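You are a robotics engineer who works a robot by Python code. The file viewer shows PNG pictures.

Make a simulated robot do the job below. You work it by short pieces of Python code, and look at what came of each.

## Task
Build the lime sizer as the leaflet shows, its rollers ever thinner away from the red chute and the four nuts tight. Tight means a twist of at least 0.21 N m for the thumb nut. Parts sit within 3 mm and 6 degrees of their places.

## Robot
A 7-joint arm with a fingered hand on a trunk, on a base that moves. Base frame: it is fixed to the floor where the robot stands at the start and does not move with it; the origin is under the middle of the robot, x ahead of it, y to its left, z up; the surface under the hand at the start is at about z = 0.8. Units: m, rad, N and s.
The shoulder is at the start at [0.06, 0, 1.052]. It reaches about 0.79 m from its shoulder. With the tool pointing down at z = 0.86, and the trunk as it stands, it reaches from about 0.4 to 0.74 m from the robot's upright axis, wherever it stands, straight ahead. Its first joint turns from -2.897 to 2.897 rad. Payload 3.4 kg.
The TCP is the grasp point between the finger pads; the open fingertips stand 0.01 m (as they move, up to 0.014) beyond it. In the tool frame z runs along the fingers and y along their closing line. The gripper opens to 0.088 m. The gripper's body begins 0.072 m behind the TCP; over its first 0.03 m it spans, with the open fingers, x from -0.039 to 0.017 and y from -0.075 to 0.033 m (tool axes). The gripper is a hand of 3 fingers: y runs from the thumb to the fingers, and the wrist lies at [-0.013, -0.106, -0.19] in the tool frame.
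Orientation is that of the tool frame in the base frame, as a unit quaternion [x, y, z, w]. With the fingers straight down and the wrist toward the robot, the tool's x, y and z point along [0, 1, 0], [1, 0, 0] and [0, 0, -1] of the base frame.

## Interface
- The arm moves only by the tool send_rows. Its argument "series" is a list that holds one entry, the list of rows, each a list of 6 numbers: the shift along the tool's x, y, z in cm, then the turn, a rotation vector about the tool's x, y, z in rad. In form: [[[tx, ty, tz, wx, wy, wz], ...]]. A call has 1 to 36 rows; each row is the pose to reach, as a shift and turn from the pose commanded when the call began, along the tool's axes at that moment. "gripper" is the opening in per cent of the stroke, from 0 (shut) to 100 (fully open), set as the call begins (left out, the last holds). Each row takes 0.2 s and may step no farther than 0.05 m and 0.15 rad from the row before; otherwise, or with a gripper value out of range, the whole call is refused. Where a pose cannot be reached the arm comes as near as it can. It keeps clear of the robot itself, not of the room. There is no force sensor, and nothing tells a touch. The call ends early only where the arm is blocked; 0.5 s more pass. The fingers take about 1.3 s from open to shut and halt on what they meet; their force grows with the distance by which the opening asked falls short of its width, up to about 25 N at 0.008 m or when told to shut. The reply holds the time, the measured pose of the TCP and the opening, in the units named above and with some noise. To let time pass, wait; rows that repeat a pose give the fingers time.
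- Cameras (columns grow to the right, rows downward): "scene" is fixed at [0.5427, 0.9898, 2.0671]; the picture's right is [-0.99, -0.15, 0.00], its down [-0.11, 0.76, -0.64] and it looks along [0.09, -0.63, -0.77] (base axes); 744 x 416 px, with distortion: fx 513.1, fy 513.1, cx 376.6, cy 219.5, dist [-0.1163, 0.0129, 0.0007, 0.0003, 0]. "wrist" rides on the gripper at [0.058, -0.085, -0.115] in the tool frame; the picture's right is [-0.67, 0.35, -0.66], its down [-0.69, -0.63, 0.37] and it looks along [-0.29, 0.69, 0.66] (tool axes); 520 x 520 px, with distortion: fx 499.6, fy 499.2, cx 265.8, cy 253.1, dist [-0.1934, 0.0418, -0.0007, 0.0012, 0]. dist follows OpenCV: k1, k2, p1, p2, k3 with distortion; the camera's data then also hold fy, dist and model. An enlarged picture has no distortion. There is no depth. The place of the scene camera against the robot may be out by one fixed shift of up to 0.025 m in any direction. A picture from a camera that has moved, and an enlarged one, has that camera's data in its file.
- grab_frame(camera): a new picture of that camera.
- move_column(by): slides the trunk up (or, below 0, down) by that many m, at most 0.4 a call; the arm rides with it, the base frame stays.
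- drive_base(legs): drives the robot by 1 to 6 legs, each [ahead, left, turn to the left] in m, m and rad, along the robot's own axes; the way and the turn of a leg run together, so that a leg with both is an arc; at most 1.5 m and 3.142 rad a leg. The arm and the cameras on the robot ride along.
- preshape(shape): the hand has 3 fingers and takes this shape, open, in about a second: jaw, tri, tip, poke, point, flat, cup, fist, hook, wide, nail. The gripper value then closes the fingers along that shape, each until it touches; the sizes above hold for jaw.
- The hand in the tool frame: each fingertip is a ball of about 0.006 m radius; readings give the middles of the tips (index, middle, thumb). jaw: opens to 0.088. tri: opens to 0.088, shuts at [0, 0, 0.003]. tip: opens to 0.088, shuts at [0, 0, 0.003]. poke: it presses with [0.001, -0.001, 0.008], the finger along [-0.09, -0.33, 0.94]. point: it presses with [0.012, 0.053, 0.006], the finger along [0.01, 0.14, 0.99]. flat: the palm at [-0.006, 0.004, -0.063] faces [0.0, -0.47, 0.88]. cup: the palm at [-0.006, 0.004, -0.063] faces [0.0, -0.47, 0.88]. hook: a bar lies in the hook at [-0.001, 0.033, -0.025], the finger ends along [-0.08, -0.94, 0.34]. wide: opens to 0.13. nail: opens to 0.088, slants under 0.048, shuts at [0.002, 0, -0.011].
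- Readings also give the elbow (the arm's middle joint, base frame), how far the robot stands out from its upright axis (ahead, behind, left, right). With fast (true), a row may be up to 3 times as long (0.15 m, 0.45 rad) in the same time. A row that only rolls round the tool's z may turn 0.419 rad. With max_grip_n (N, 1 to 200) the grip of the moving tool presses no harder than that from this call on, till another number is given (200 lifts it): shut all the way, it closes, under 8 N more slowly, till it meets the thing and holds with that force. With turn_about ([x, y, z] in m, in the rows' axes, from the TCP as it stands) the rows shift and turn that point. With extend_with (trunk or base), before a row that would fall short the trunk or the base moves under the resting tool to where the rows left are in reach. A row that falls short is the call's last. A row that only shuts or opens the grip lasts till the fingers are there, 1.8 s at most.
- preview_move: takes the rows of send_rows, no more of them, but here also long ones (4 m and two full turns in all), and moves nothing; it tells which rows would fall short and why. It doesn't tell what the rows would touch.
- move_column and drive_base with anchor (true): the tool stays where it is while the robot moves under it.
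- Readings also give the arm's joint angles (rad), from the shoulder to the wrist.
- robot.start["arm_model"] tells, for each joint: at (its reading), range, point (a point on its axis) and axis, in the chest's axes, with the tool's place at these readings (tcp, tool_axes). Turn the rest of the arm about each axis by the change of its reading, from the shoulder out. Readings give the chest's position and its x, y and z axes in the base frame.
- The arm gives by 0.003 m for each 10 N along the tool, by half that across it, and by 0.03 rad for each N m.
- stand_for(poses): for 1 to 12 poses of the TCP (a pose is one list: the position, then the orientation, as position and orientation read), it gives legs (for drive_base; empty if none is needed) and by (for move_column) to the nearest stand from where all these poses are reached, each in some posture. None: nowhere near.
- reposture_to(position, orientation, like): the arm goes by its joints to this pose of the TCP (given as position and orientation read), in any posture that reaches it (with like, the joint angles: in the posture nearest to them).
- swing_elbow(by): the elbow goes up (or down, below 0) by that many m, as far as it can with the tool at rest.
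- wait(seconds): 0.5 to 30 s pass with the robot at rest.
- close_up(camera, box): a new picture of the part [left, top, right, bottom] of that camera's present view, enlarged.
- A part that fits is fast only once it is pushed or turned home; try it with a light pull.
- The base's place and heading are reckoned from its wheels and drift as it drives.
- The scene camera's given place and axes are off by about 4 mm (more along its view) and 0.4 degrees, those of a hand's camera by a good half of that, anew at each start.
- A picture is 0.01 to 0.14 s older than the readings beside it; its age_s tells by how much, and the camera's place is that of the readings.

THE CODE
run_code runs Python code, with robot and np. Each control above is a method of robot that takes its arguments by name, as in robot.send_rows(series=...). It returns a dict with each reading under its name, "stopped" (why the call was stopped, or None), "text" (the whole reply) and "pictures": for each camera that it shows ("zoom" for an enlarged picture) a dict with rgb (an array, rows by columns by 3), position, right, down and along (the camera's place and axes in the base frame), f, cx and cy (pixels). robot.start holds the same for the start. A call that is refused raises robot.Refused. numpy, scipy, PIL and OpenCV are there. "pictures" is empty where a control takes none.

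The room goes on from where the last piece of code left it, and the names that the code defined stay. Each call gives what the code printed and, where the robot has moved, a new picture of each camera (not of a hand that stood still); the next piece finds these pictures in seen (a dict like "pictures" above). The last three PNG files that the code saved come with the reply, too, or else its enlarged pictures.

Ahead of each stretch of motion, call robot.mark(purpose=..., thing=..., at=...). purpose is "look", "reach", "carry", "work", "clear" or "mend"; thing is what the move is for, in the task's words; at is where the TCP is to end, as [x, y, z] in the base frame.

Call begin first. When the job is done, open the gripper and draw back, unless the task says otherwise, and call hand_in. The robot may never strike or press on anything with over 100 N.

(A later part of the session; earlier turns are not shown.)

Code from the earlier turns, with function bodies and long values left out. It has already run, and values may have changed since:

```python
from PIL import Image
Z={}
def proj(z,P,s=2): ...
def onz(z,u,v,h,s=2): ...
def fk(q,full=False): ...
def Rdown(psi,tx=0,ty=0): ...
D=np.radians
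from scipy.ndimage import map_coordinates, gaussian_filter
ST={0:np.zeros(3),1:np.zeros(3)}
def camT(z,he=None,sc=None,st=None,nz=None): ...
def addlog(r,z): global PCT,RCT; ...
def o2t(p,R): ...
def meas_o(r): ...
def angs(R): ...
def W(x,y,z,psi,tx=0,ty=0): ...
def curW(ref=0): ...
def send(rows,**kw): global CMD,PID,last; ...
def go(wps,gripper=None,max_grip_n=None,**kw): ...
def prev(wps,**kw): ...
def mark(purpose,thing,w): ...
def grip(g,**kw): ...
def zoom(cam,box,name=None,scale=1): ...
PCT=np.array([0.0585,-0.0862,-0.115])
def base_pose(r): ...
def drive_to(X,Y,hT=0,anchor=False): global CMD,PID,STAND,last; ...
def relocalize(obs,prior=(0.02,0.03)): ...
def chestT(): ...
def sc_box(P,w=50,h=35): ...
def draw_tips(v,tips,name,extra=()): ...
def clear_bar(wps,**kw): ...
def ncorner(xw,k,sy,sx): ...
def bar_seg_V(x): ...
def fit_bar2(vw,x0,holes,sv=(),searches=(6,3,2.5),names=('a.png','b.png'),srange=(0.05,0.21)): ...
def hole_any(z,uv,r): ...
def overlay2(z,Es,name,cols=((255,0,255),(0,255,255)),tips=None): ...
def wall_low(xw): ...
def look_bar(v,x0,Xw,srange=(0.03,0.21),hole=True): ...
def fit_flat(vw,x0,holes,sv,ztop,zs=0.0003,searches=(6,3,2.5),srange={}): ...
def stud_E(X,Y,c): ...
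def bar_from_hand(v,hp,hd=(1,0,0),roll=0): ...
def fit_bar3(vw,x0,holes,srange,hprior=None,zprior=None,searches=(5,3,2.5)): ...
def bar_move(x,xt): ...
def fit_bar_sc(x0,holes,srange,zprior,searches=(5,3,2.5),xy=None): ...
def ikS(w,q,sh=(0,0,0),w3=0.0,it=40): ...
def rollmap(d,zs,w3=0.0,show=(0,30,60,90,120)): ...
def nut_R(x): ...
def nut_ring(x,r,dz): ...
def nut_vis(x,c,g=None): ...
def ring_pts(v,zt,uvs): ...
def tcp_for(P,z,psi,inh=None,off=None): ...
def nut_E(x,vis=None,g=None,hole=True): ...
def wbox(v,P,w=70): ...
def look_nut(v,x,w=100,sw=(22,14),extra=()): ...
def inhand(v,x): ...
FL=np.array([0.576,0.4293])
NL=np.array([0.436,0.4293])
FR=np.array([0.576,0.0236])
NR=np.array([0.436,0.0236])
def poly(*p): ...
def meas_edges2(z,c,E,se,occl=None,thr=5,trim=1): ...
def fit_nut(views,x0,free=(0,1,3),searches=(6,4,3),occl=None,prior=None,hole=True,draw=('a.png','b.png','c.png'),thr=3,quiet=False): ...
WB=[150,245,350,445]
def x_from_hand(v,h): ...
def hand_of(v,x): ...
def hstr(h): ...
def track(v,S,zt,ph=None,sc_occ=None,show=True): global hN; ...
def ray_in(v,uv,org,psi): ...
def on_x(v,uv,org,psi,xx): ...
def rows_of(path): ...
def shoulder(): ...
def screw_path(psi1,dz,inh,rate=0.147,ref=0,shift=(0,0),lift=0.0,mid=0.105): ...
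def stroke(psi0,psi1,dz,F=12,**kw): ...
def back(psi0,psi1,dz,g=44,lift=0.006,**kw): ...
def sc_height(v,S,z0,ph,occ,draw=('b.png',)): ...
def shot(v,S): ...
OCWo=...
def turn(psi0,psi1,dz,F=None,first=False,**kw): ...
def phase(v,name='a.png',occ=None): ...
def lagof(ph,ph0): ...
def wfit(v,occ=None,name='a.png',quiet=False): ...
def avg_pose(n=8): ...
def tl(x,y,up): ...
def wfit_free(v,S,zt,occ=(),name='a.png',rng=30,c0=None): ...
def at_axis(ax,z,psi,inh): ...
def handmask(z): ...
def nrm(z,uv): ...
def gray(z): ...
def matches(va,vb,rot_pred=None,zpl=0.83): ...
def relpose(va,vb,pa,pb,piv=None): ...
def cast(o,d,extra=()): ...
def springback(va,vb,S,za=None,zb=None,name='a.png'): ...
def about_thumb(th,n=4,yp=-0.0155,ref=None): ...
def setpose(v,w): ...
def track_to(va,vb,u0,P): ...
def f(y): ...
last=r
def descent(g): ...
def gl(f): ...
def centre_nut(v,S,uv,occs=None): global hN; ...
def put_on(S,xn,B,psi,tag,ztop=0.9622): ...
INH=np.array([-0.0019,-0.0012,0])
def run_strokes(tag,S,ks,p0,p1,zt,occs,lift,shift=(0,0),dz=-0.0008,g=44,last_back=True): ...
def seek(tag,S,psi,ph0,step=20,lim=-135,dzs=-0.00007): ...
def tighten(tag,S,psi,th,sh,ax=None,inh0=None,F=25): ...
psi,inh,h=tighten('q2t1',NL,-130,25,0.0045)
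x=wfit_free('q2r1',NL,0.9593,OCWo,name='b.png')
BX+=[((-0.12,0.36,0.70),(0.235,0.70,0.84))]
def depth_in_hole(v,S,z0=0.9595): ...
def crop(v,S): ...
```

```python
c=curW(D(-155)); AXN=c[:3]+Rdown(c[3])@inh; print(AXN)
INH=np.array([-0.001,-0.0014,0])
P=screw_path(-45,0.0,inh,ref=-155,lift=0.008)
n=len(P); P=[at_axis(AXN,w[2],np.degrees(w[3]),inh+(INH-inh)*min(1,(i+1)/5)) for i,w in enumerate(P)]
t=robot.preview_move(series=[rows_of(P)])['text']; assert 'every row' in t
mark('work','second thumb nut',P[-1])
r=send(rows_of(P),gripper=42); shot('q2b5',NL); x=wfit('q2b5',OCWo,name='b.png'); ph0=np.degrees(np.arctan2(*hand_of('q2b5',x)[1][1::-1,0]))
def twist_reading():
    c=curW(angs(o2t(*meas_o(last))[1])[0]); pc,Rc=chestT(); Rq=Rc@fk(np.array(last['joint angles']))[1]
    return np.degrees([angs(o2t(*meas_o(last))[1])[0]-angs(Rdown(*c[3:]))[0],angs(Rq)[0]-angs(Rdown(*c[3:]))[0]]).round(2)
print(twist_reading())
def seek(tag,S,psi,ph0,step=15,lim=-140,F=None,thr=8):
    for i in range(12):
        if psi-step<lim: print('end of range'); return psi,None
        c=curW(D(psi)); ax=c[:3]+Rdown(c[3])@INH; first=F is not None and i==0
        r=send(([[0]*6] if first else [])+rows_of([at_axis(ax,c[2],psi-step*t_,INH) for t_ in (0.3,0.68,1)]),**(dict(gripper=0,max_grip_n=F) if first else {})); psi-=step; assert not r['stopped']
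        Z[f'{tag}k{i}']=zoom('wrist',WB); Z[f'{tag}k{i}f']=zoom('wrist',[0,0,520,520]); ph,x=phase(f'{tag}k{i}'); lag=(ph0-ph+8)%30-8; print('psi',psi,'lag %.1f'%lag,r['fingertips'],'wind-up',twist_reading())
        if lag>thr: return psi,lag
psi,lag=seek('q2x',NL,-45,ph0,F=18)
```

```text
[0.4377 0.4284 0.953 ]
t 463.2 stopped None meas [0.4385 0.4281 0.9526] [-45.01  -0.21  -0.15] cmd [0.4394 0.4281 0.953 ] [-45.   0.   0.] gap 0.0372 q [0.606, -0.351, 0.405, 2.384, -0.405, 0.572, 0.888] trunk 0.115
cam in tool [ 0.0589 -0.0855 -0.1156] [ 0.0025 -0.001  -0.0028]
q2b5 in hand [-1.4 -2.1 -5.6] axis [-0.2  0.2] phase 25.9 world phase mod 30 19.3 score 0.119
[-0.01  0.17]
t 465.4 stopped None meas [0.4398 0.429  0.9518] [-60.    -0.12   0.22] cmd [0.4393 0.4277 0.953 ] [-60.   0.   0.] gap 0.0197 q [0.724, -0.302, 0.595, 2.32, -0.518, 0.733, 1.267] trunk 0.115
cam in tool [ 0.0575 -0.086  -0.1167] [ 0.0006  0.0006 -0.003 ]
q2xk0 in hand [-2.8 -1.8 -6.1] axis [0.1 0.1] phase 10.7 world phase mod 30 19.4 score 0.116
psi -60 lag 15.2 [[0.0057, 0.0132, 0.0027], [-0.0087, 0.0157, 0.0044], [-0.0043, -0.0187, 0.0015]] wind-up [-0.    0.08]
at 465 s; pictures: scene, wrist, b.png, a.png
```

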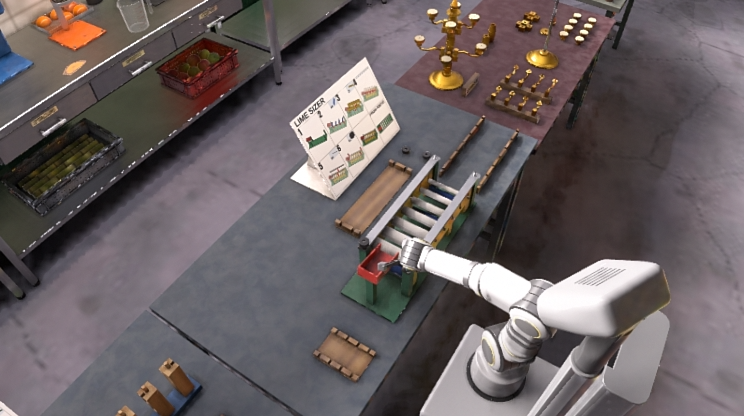

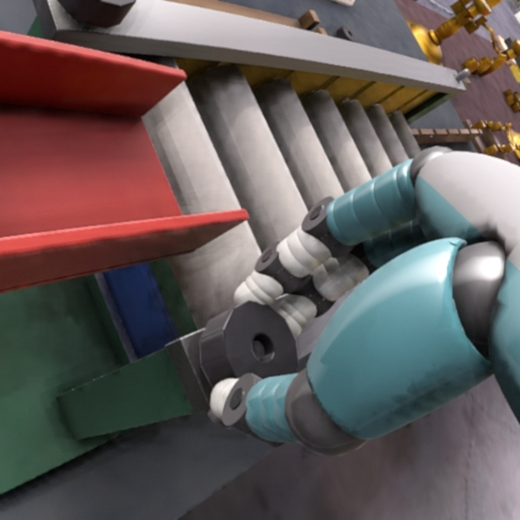

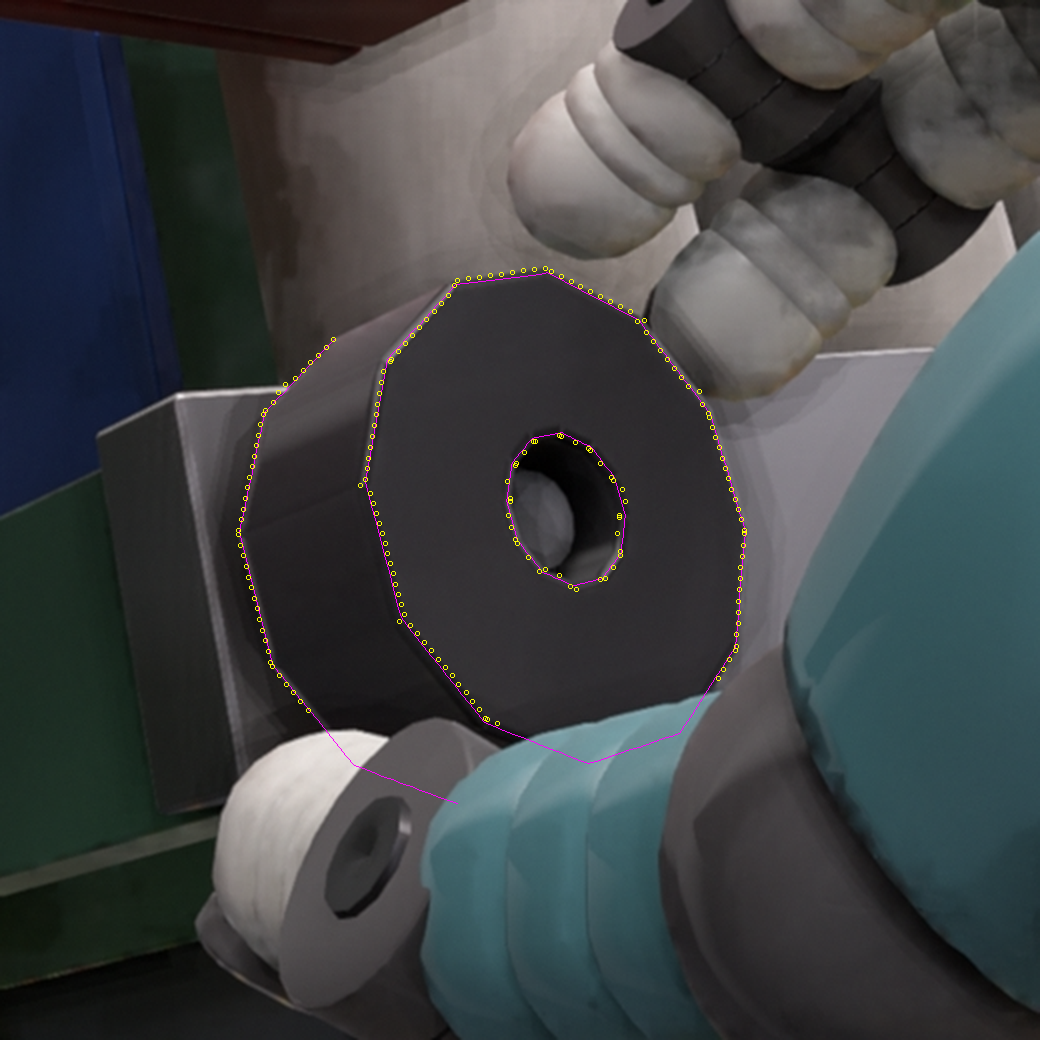

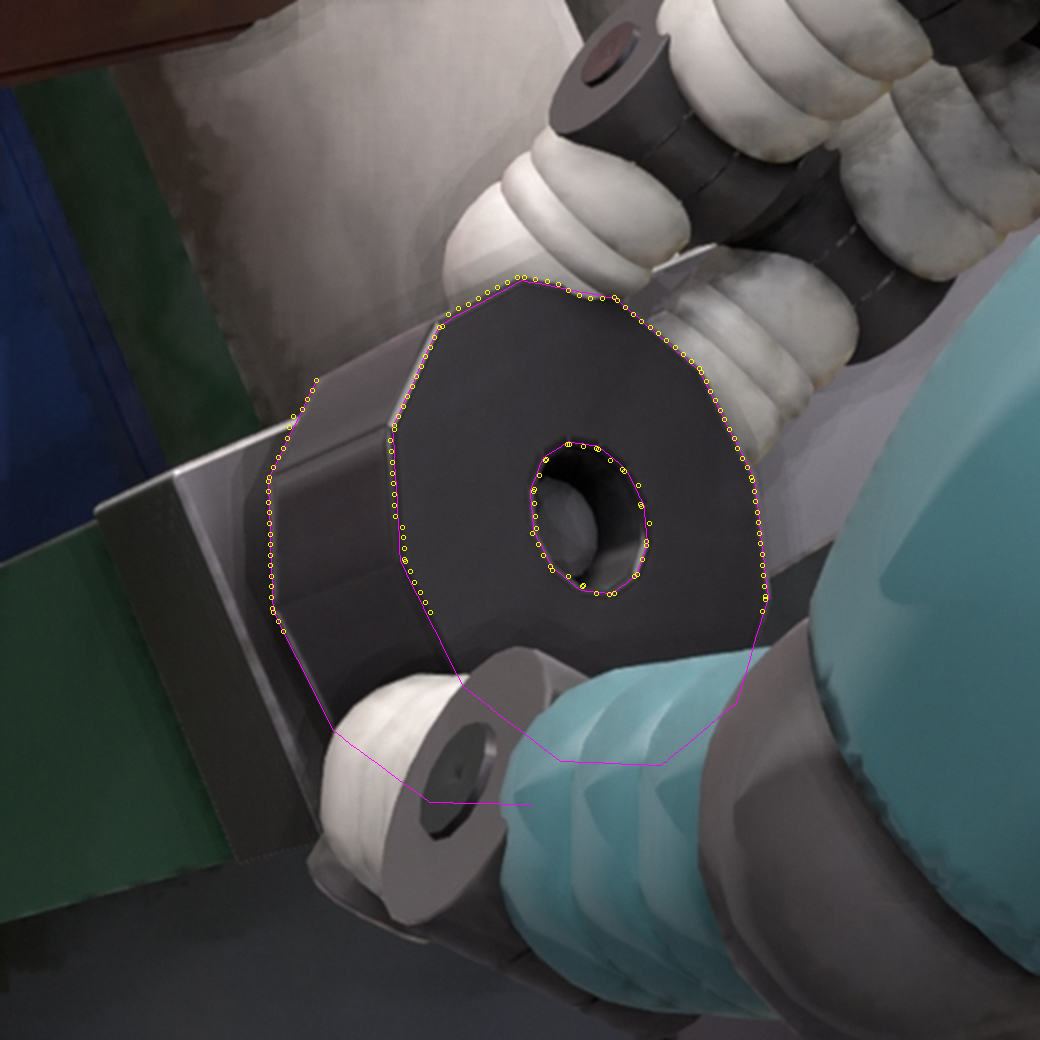

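```python
import inspect
Z['now']=zoom('wrist',[0,0,520,520]); Z['nows']=zoom('scene',[0,0,744,416])
Image.fromarray(Z['now']['rgb']).save('a.png'); Image.fromarray(Z['nows']['rgb']).save('b.png')
```

```text
at 465 s; pictures: a.png, b.png
```

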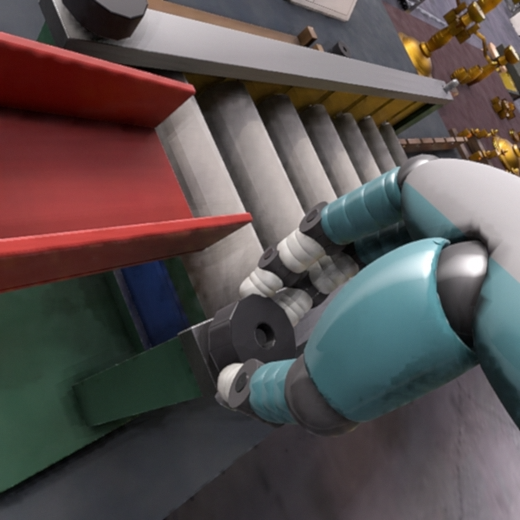

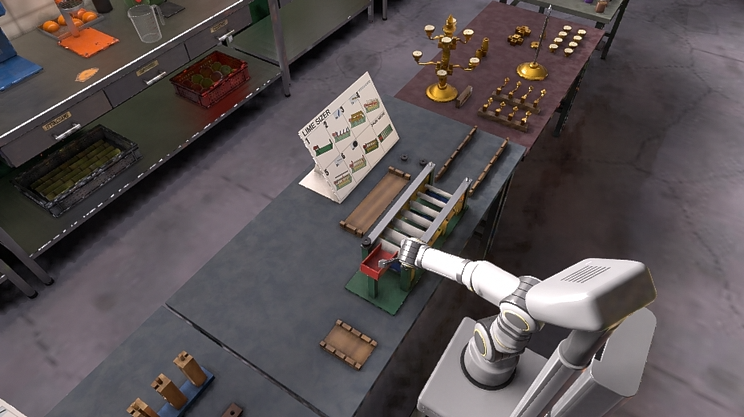

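```python
c=curW(D(psi)); mark('work','near left thumb nut',c)
psi,inhT,h=tighten('T2a',NL,psi,8,0.0045,inh0=INH.copy())
print(psi,inhT)
Image.fromarray(Z['T2a']['rgb']).save('b.png')
```

```text
t 466.5 stopped None meas [0.4389 0.4278 0.9538] [-67.45   0.11  -0.12] cmd [0.435  0.4258 0.953 ] [-68.   0.   0.] gap 0.018 q [0.763, -0.267, 0.658, 2.281, -0.552, 0.829, 1.414] trunk 0.115
[[0.0039, 0.0154, 0.0027], [-0.0101, 0.0153, 0.0037], [-0.0009, -0.0191, 0.0031]]
cam in tool [ 0.0575 -0.0859 -0.1148] [ 0.0026 -0.0024 -0.0019]
T2a in hand [-1.8 -2.  -5.9] axis [-0.1 -0.1] phase 17.3 world phase mod 30 5.5 score 0.118
give about 5.3 mm
-68 [ 0.0035 -0.0014  0.    ]
at 467 s; pictures: scene, wrist, a.png, b.png
```

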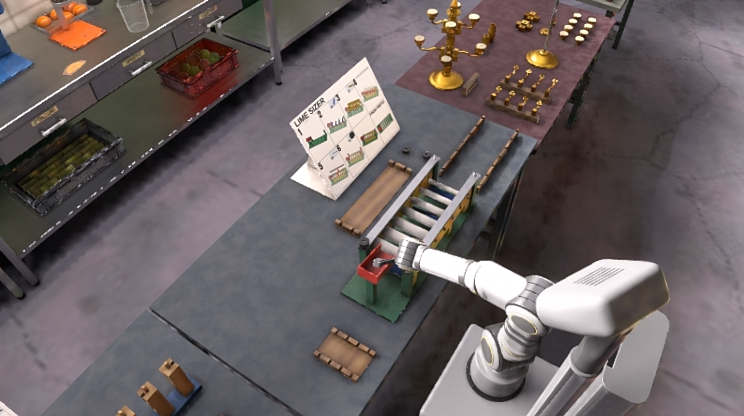

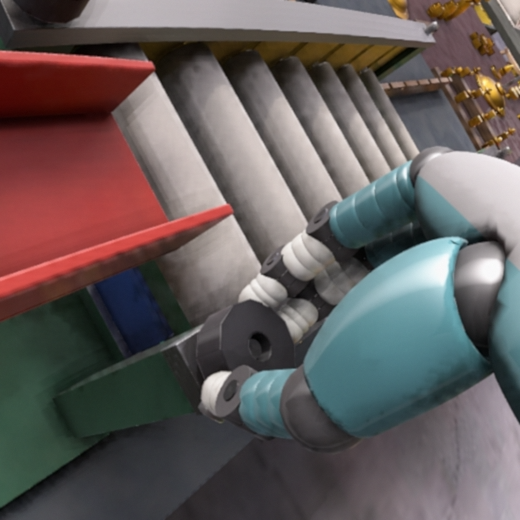

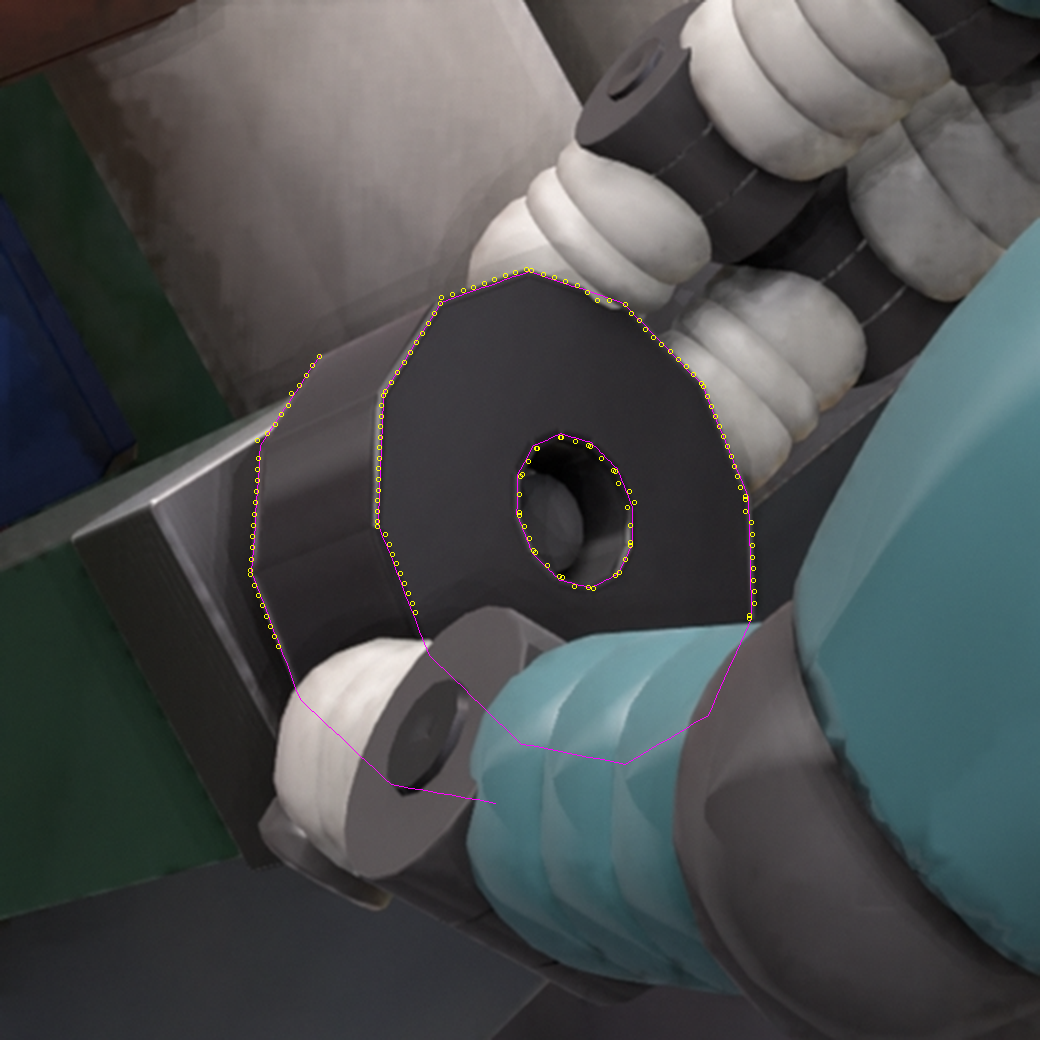

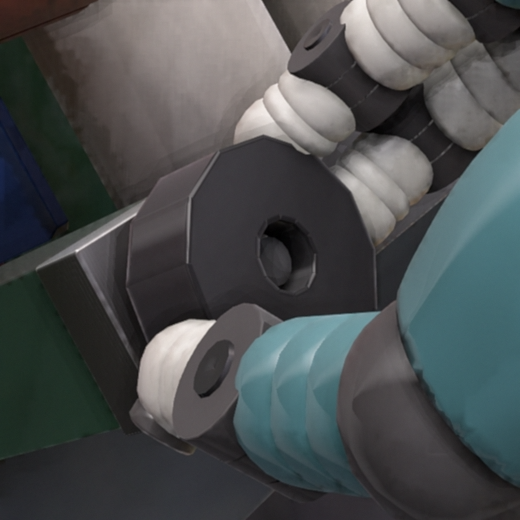

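```python
for i in range(3): print(twist_reading())
print(last['text'])
```

```text
[0.55 0.65]
[0.55 0.65]
[0.55 0.65]
time_s: 466.5
position: [0.5751, 0.1966, 0.9538]
orientation: [1.0, -0.023, -0.001, -0.001]
finger_gap: 0.018
shape: jaw
fingertips: [[0.0039, 0.0154, 0.0027], [-0.0101, 0.0153, 0.0037], [-0.0009, -0.0191, 0.0031]]
joint angles: [0.763, -0.267, 0.658, 2.281, -0.552, 0.829, 1.414]
elbow: [0.3314, 0.4682, 1.2595]
joints allow a turn about the tool's z of: [1.92, -3.665]
trunk travel left (down, up): [-0.475, 0.115]
robot x, y, heading: [0.2754, 0.4494, -0.427]
stands out: [0.415, 0.273, 0.278, 0.276]
chest position: [0.2729, 0.4484, 1.0007]
chest axes: [[0.9076, -0.4198, -0.0008], [0.4198, 0.9076, -0.0013], [0.0013, 0.0008, 1.0]]
at 467 s; pictures: none, as the robot has not moved
```

```python
psi,inhT,h=tighten('T2b',NL,psi,6,0.0005,inh0=inhT,F=None)
print(psi,inhT,twist_reading())
Image.fromarray(Z['T2b']['rgb']).save('b.png')
```

```text
t 467.7 stopped None meas [0.4388 0.4276 0.9539] [-73.31  -0.1    0.24] cmd [0.4343 0.4259 0.953 ] [-74.   0.   0.] gap 0.0179 q [0.785, -0.232, 0.705, 2.25, -0.581, 0.904, 1.539] trunk 0.115
[[0.0039, 0.0154, 0.0027], [-0.0101, 0.0153, 0.0037], [-0.0014, -0.0188, 0.0016]]
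cam in tool [ 0.0582 -0.086  -0.1136] [-0.0013 -0.0022 -0.0024]
T2b in hand [-1.8 -1.8 -5.8] axis [ 0.2 -0.1] phase 15.1 world phase mod 30 1.7 score 0.117
give about 5.8 mm
-74 [ 0.004  -0.0014  0.    ] [0.69 0.76]
at 468 s; pictures: scene, wrist, a.png, b.png
```

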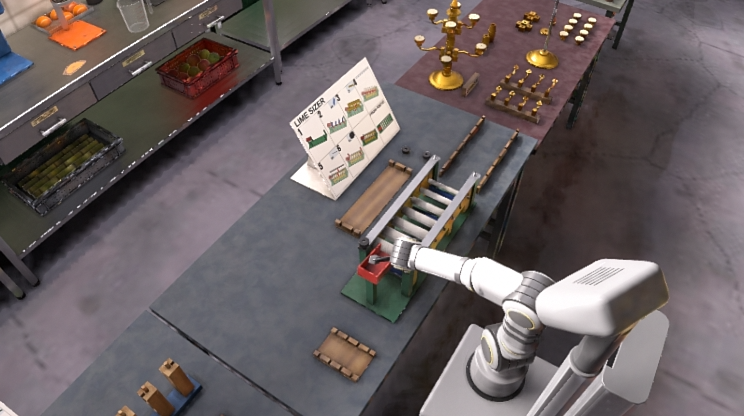

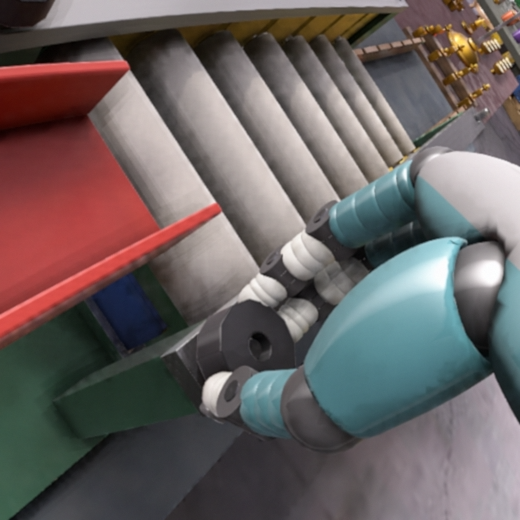

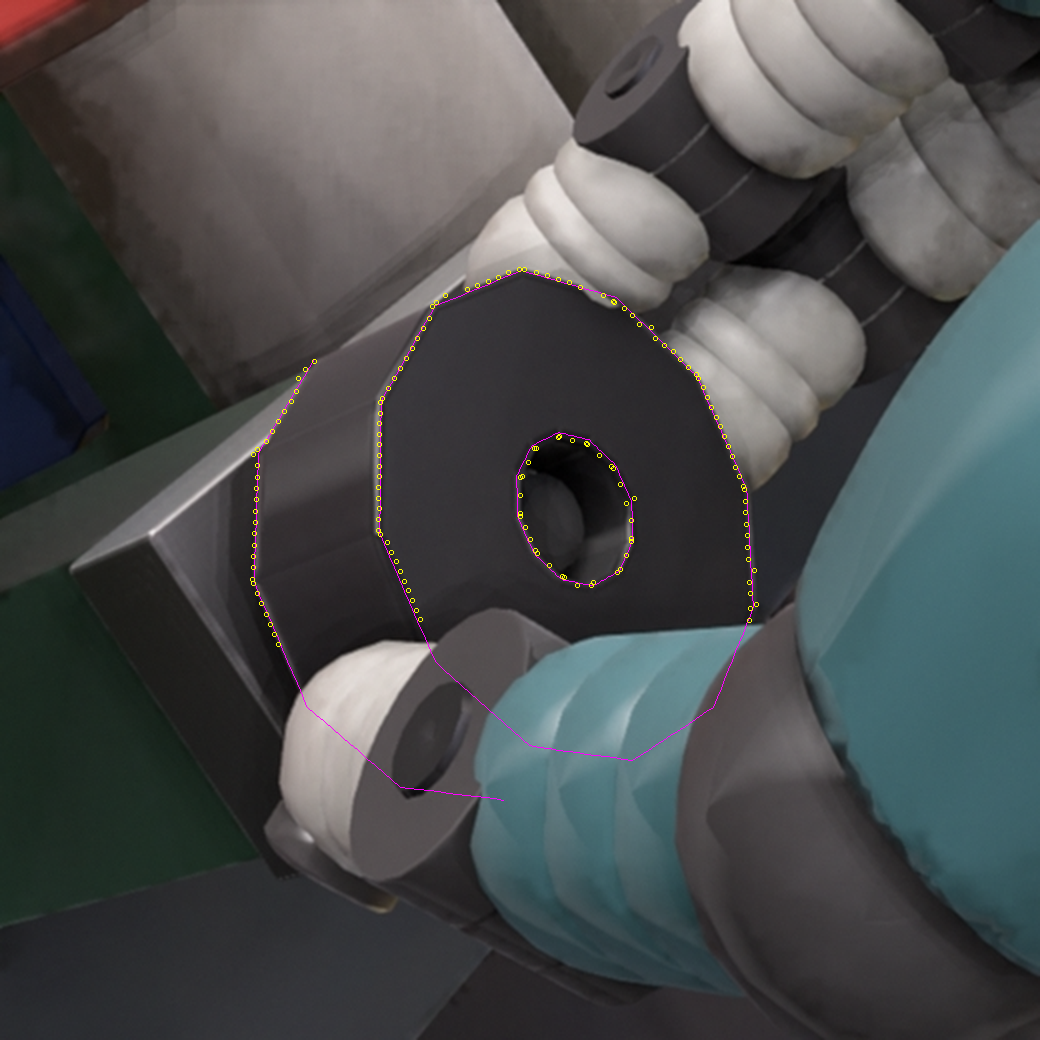

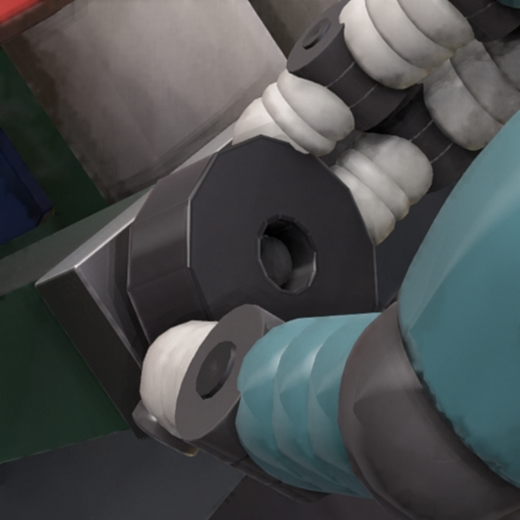

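```python
c=curW(D(psi)); mark('clear','near left thumb nut',c)
r=grip(50); shot('T2r',NL); Z['T2rf']=zoom('wrist',[0,0,520,520]); print(twist_reading())
T=springback('T2rf','T2bf',NL,'T2r','T2b')
x=wfit_free('T2r',NL,0.9593,name='b.png')
```

```text
t 469.1 stopped None meas [0.4342 0.4249 0.9526] [-73.99   0.01   0.11] cmd [0.4343 0.4259 0.953 ] [-74.   0.   0.] gap 0.0443 q [0.787, -0.236, 0.703, 2.255, -0.579, 0.913, 1.543] trunk 0.115
cam in tool [ 0.0567 -0.0853 -0.1143] [-0.0011 -0.0006 -0.0028]
[ 0.01 -0.06]
shift (tool, mm) [ 5.38 -0.86 -0.31] turn (deg) [ 0.067 -0.265  0.774] sd 0.006 n [144, 1] inl 0.67 F [32.9 15.4  1. ] torque on nut 0.583 N m
T2r [0.4354 0.4276 0.9586] world phase mod 30 3.0 score 0.074
at 469 s; pictures: scene, wrist, a.png, b.png
```

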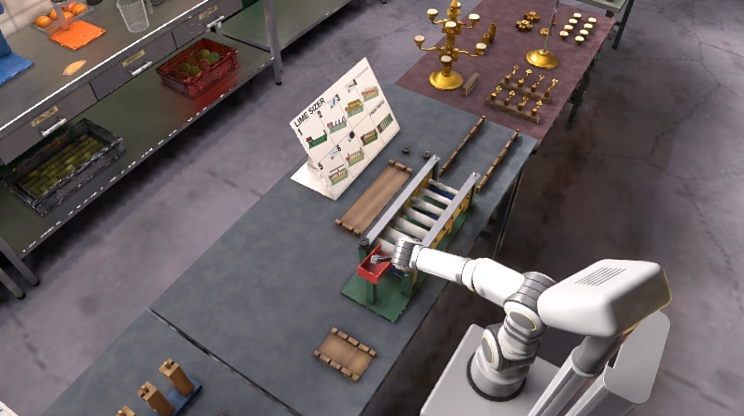

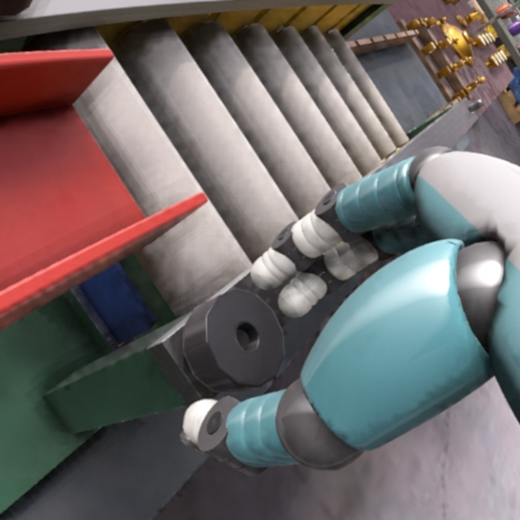

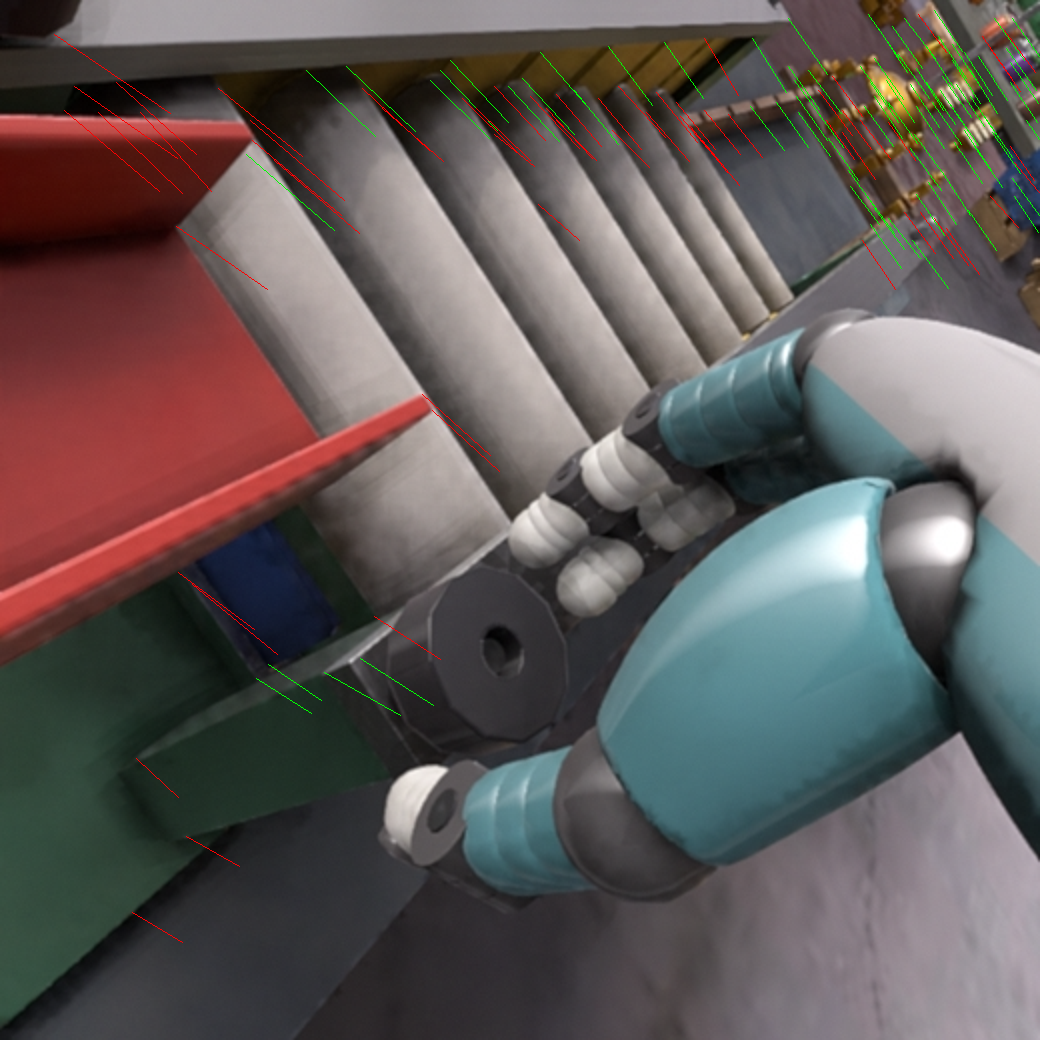

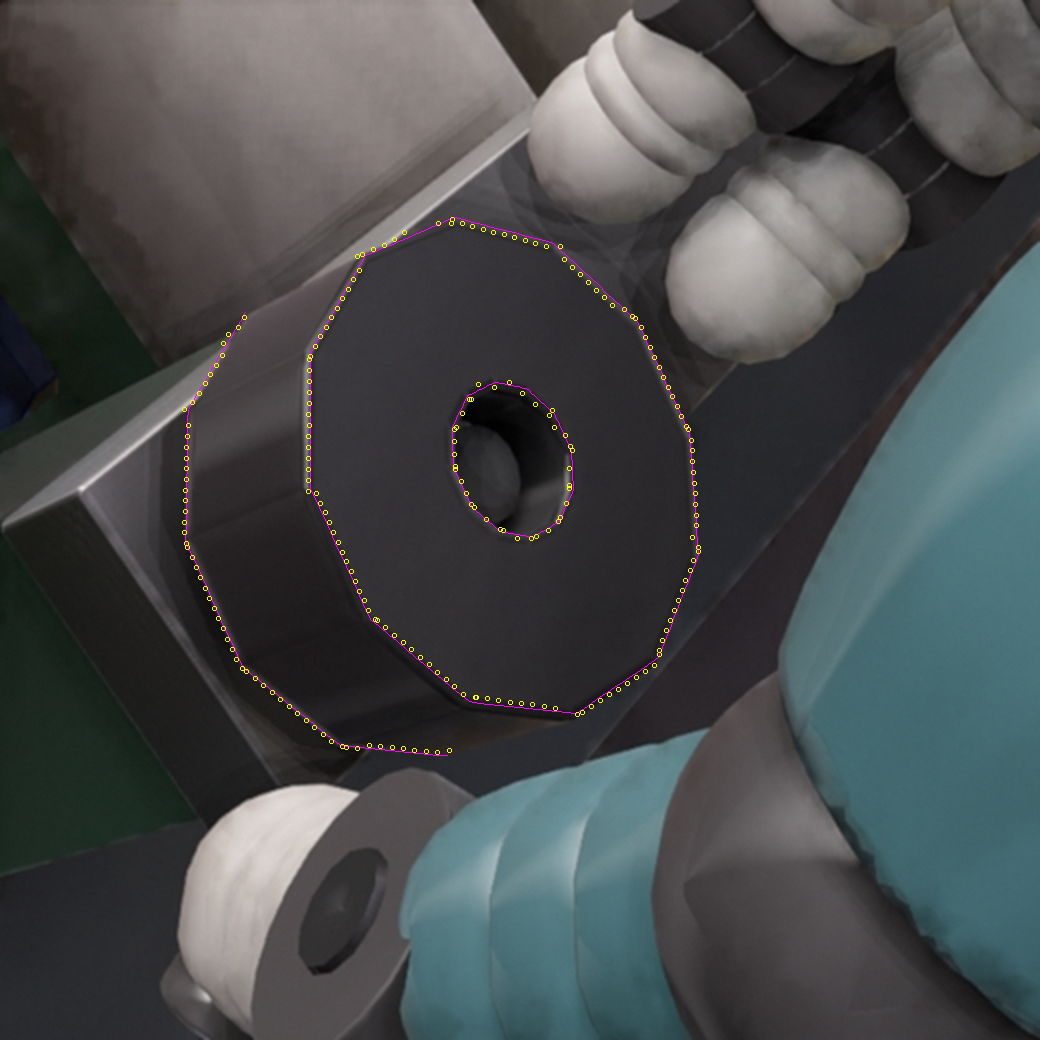

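```python
print(ST, base_pose(last))
```

```text
{0: array([0.001 , 0.0021, 0.0022]), 1: array([-0.0026,  0.0097,  0.0122]), 2: array([-0.0027,  0.0091,  0.0129]), 3: array([-0.0014,  0.013 ,  0.0155]), 4: array([-0.0014,  0.013 ,  0.0155])} (np.float64(0.06000490495621924), np.float64(0.5289840920914461), np.float64(0.012498928477340564))
at 469 s; pictures: none, as the robot has not moved
```

```python
n3=np.array([0.6637,-0.0968,0.821]); n4=np.array([0.7382,-0.0809,0.821])
def view_from(w,pts):
    R=Rdown(*w[3:]); Rc=R@RCT; p=w[:3]+R@PCT
    out=[]
    for P in pts:
        d=Rc.T@(np.array(P)-p); xy=d[:2]/d[2]; r2=xy@xy; k=1-0.1934*r2+0.0418*r2*r2; out.append((xy*k*499.6+[265.8,253.1]).round(0))
    return out
for w in [W(0.5,-0.12,1.0,20),W(0.52,-0.12,1.0,20),W(0.50,-0.11,1.0,30),W(0.54,-0.11,1.0,25),W(0.48,-0.12,1.0,10),W(0.58,-0.10,1.0,20)]:
    print(w[:3],np.degrees(w[3]),view_from(w,[n3,n4,np.r_[FR,0.956],np.r_[NR,0.956]]))
wU=W(0.50,0.47,1.005,20)
prev([curW(D(psi))+W(0,0,0.035,0),wU],psi0=psi,blend=0.02)
```

```text
[ 0.5  -0.12  1.  ] 20.0 [array([210., 271.]), array([254., 224.]), array([132.,  37.]), array([-185.,   76.])]
[ 0.52 -0.12  1.  ] 20.0 [array([193., 282.]), array([241., 232.]), array([100.,  39.]), array([-263.,   85.])]
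[ 0.5  -0.11  1.  ] 29.999999999999996 [array([235., 313.]), array([284., 273.]), array([187.,  74.]), array([-110.,   67.])]
[ 0.54 -0.11  1.  ] 25.0 [array([190., 316.]), array([244., 267.]), array([99., 64.]), array([-303.,   91.])]
[ 0.48 -0.12  1.  ] 10.0 [array([200., 232.]), array([235., 179.]), array([109.,  15.]), array([-188.,  104.])]
[ 0.58 -0.1   1.  ] 20.0 [array([150., 342.]), array([208., 279.]), array([ 1., 93.]), array([-1676.,   138.])]
16 rows: every row is in reach
fingertips at the last pose, as now bent (base frame): [[0.676, 0.211, 1.001], [0.675, 0.197, 1.002], [0.619, 0.211, 1.003]]
at 469 s; pictures: scene, wrist
```

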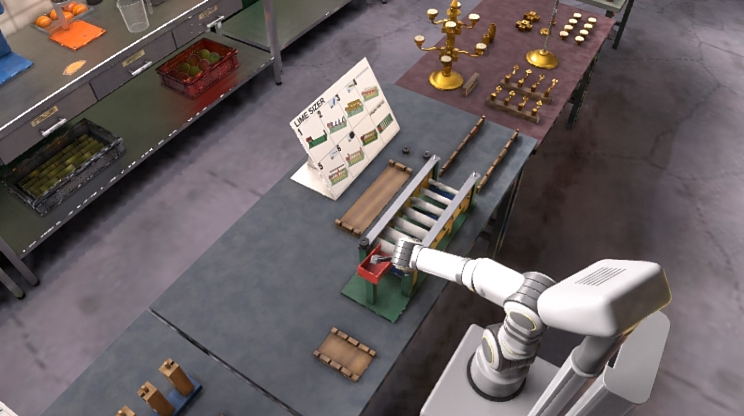

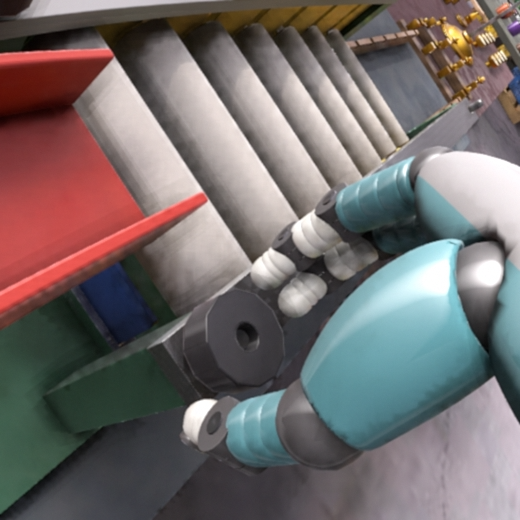

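```python
wU=W(0.50,0.475,1.015,15)
wps=[curW(D(psi))+W(0,0,0.052,0),wU]
mark('clear','near left thumb nut',wU)
r=go(wps,gripper=58,psi0=psi,blend=0.018,end=0.025)
assert not r['stopped']
Z['lft']=zoom('scene',sc_box(np.r_[0.506,0.4293,0.95],70,45))
mark('reach','third thumb nut',W(0.50,-0.125,1.015,15))
r=drive_to(0.06,-0.07,0.7)
Z['s5']=zoom('wrist',[0,0,520,520]); Image.fromarray(Z['s5']['rgb']).resize((1040,1040)).save('a.png'); Image.fromarray(Z['lft']['rgb']).save('b.png')
```

```text
14 rows
t 472.3 stopped None meas [0.5021 0.473  1.0141] [14.88 -0.25 -0.06] cmd [0.5   0.475 1.015] [15.  0.  0.] gap 0.0494 q [0.059, -0.166, -0.237, 2.035, 0.428, 0.747, -0.798] trunk 0.115
time_s: 475.8
position: [0.3944, -0.3241, 1.014]
orientation: [0.766, 0.643, 0.0, 0.002]
finger_gap: 0.0494
shape: jaw
fingertips: [[0.0051, 0.0316, 0.0042], [-0.0085, 0.0321, 0.0033], [-0.0002, -0.0323, 0.0022]]
joint angles: [0.059, -0.166, -0.237, 2.035, 0.428, 0.747, -0.798]
elbow: [0.0544, -0.115, 1.2645]
trunk travel left (down, up): [-0.475, 0.115]
robot x, y, heading: [0.0136, -0.0864, -0.426]
stands out: [0.503, 0.274, 0.277, 0.279]
chest position: [0.013, -0.0902, 1.0008]
chest axes: [[0.9114, -0.4116, 0.0005], [0.4116, 0.9114, -0.0007], [-0.0001, 0.0008, 1.0]]
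(np.float64(0.05115100513225812), np.float64(-0.06724584548122164), np.float64(0.013498928477340565))
t 475.8 stopped None meas [ 0.4969 -0.1203  1.014 ] [15.2  -0.18 -0.15] cmd [ 0.4969 -0.1203  1.014 ] [15.2  -0.18 -0.15] gap 0.0494 q [0.059, -0.166, -0.237, 2.035, 0.428, 0.747, -0.798] trunk 0.115
cam in tool [ 0.0596 -0.0854 -0.1145] [ 0.0035 -0.0024 -0.0023]
at 476 s; pictures: scene, wrist, a.png, b.png
```

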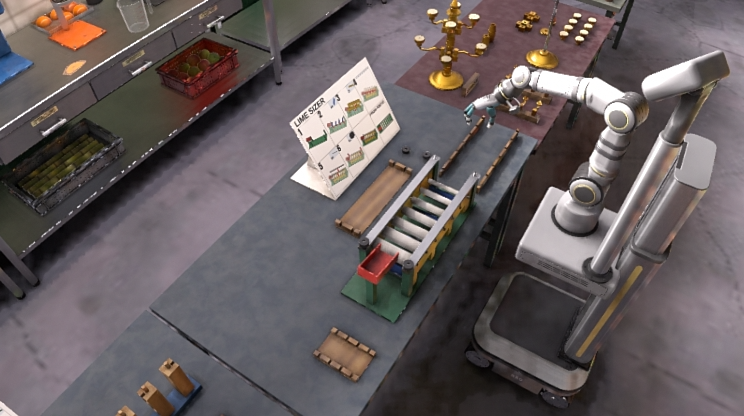

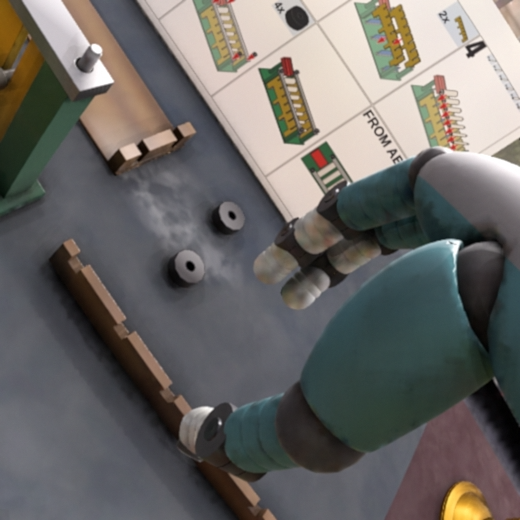

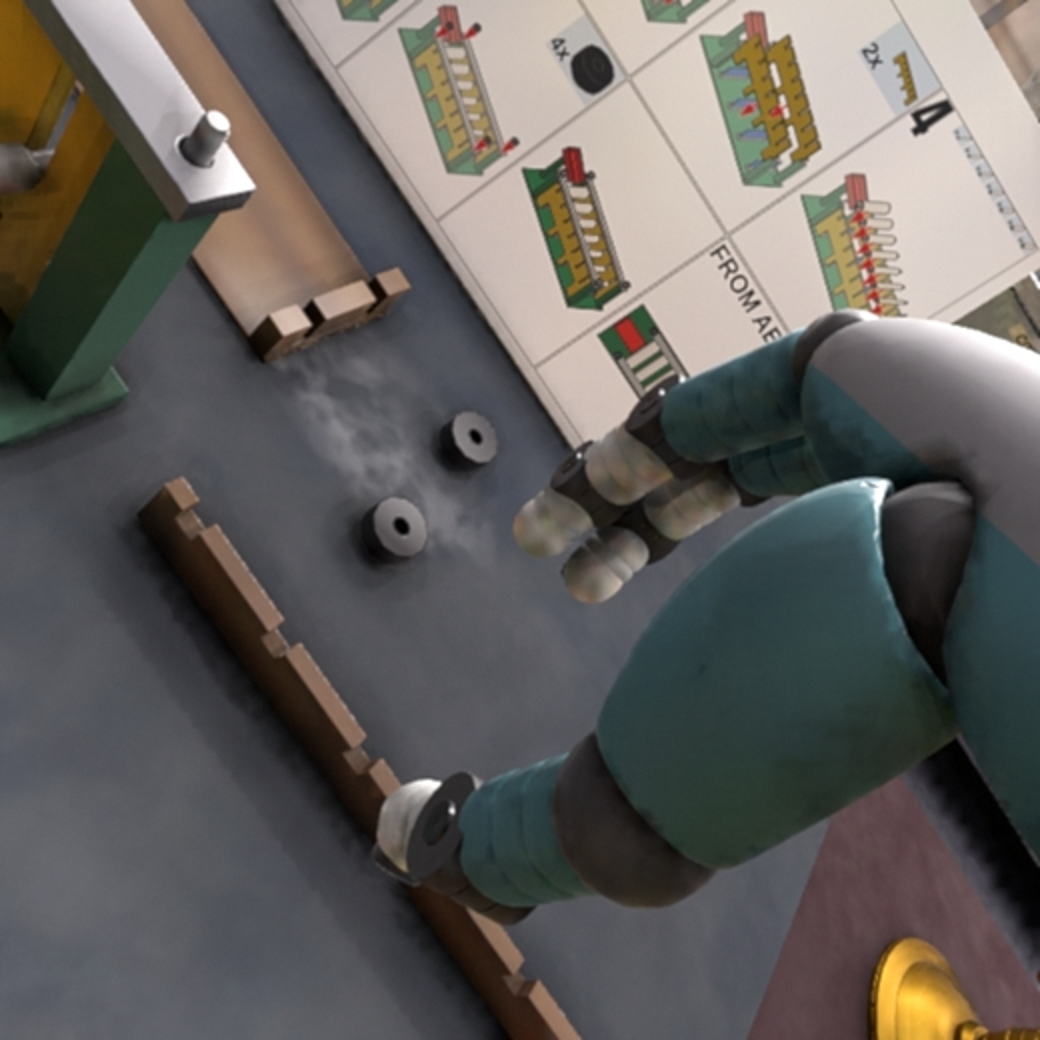

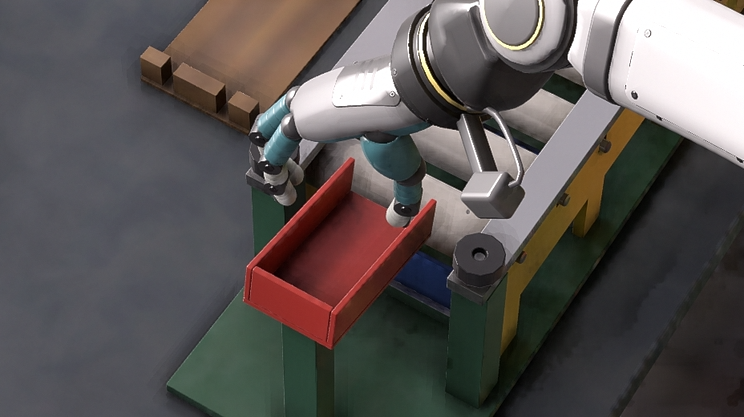

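```python
Z['s5a']=zoom('wrist',[150,185,270,305]); Z['s5b']=zoom('wrist',[50,15,150,115])
for k,P in (('s5a',n3),('s5a',n4),('s5b',np.r_[FR,0.956])): print(k,proj(camT(Z[k]),P))
Image.fromarray(Z['s5a']['rgb']).resize((1040,1040),Image.BICUBIC).save('a.png'); Image.fromarray(Z['s5b']['rgb']).resize((1040,1040),Image.BICUBIC).save('b.png')
```

```text
s5a [[382.7329 689.971 ]]
s5a [[734.3025 258.2778]]
s5b [[556.9262 376.0348]]
at 476 s; pictures: a.png, b.png
```

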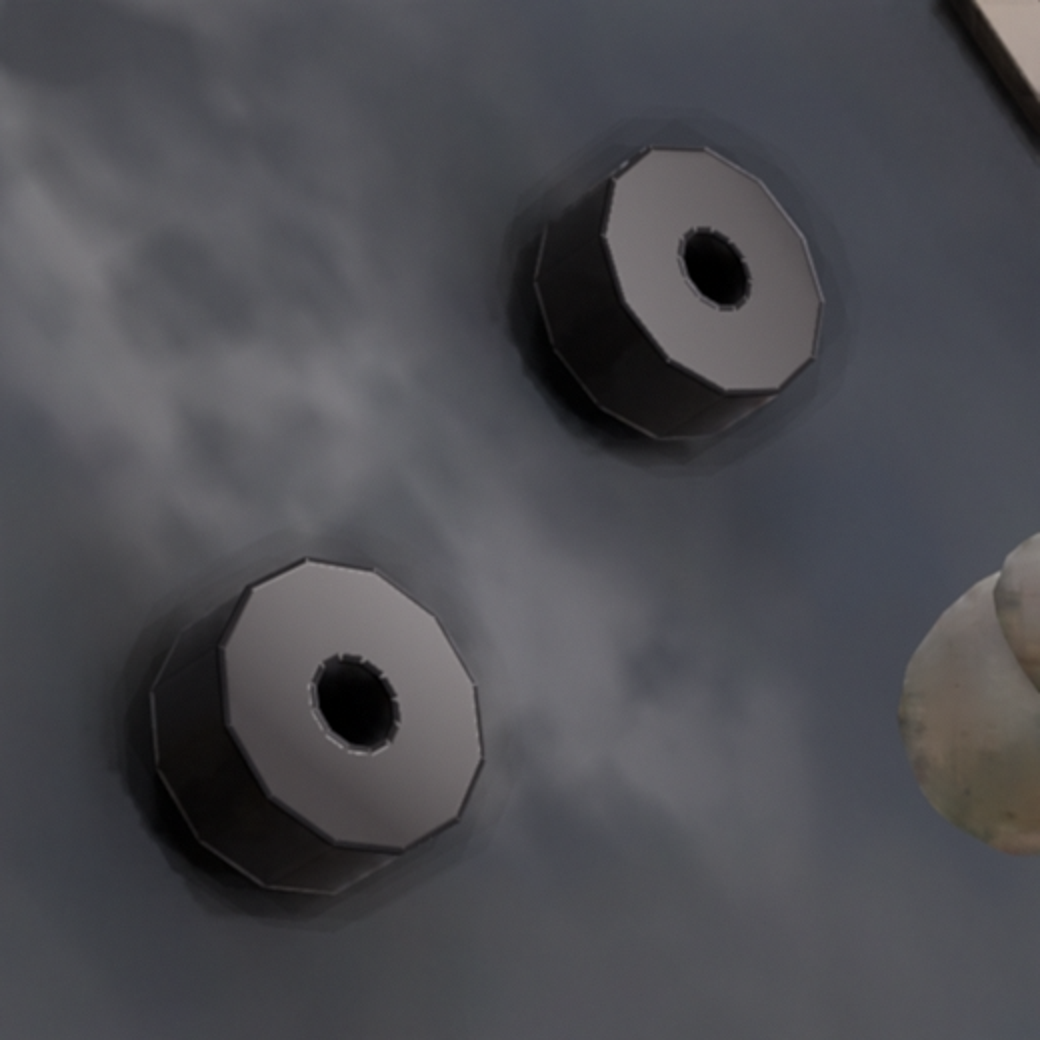

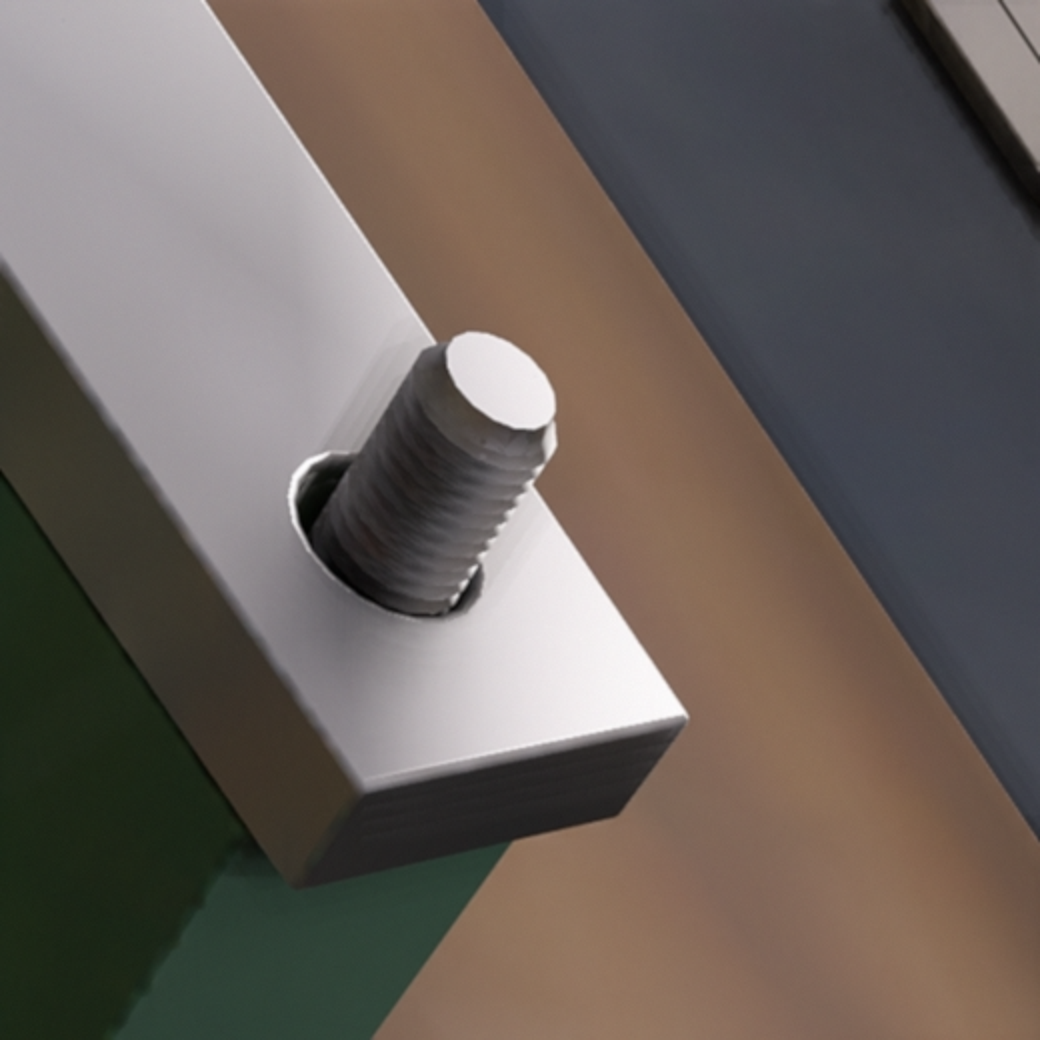

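```python
obs5=[('s5a',n3,np.array([354,704.])),('s5a',n4,np.array([715,268.5])),('s5b',np.r_[FR,0.956],np.array([501,381.5]))]
relocalize(obs5)
for k,P,uv in obs5: print(k,onz(camT(Z[k]),uv[0],uv[1],P[2]))
x3=wfit_free('s5a',n3[:2],0.821,name='a.png',rng=10); x4=wfit_free('s5a',n4[:2],0.821,name='b.png',rng=10)
print(curW(0), base_pose(last), shoulder())
```

```text
stand [-0.0014  0.013   0.0155] -> [0.0017 0.0125 0.0169] nz [ 0.     -0.      0.0006 -0.0007  0.0011 -0.    ] res [ 1.7  0.  -1.6  0.4 -0.  -0.2]
s5a [ 0.6635 -0.0967  0.821 ]
s5a [ 0.7384 -0.081   0.821 ]
s5b [0.576  0.0236 0.956 ]
s5a [ 0.6643 -0.0966  0.82  ] world phase mod 30 9.8 score 0.079
s5a [ 0.7384 -0.0809  0.8213] world phase mod 30 9.8 score 0.077
[ 0.5005 -0.1208  1.014   0.2667 -0.0031 -0.0026] (np.float64(0.0546455199715834), np.float64(-0.06829201993183213), np.float64(0.014833645057268816)) [ 0.1167 -0.071   1.0008]
at 476 s; pictures: a.png, b.png
```

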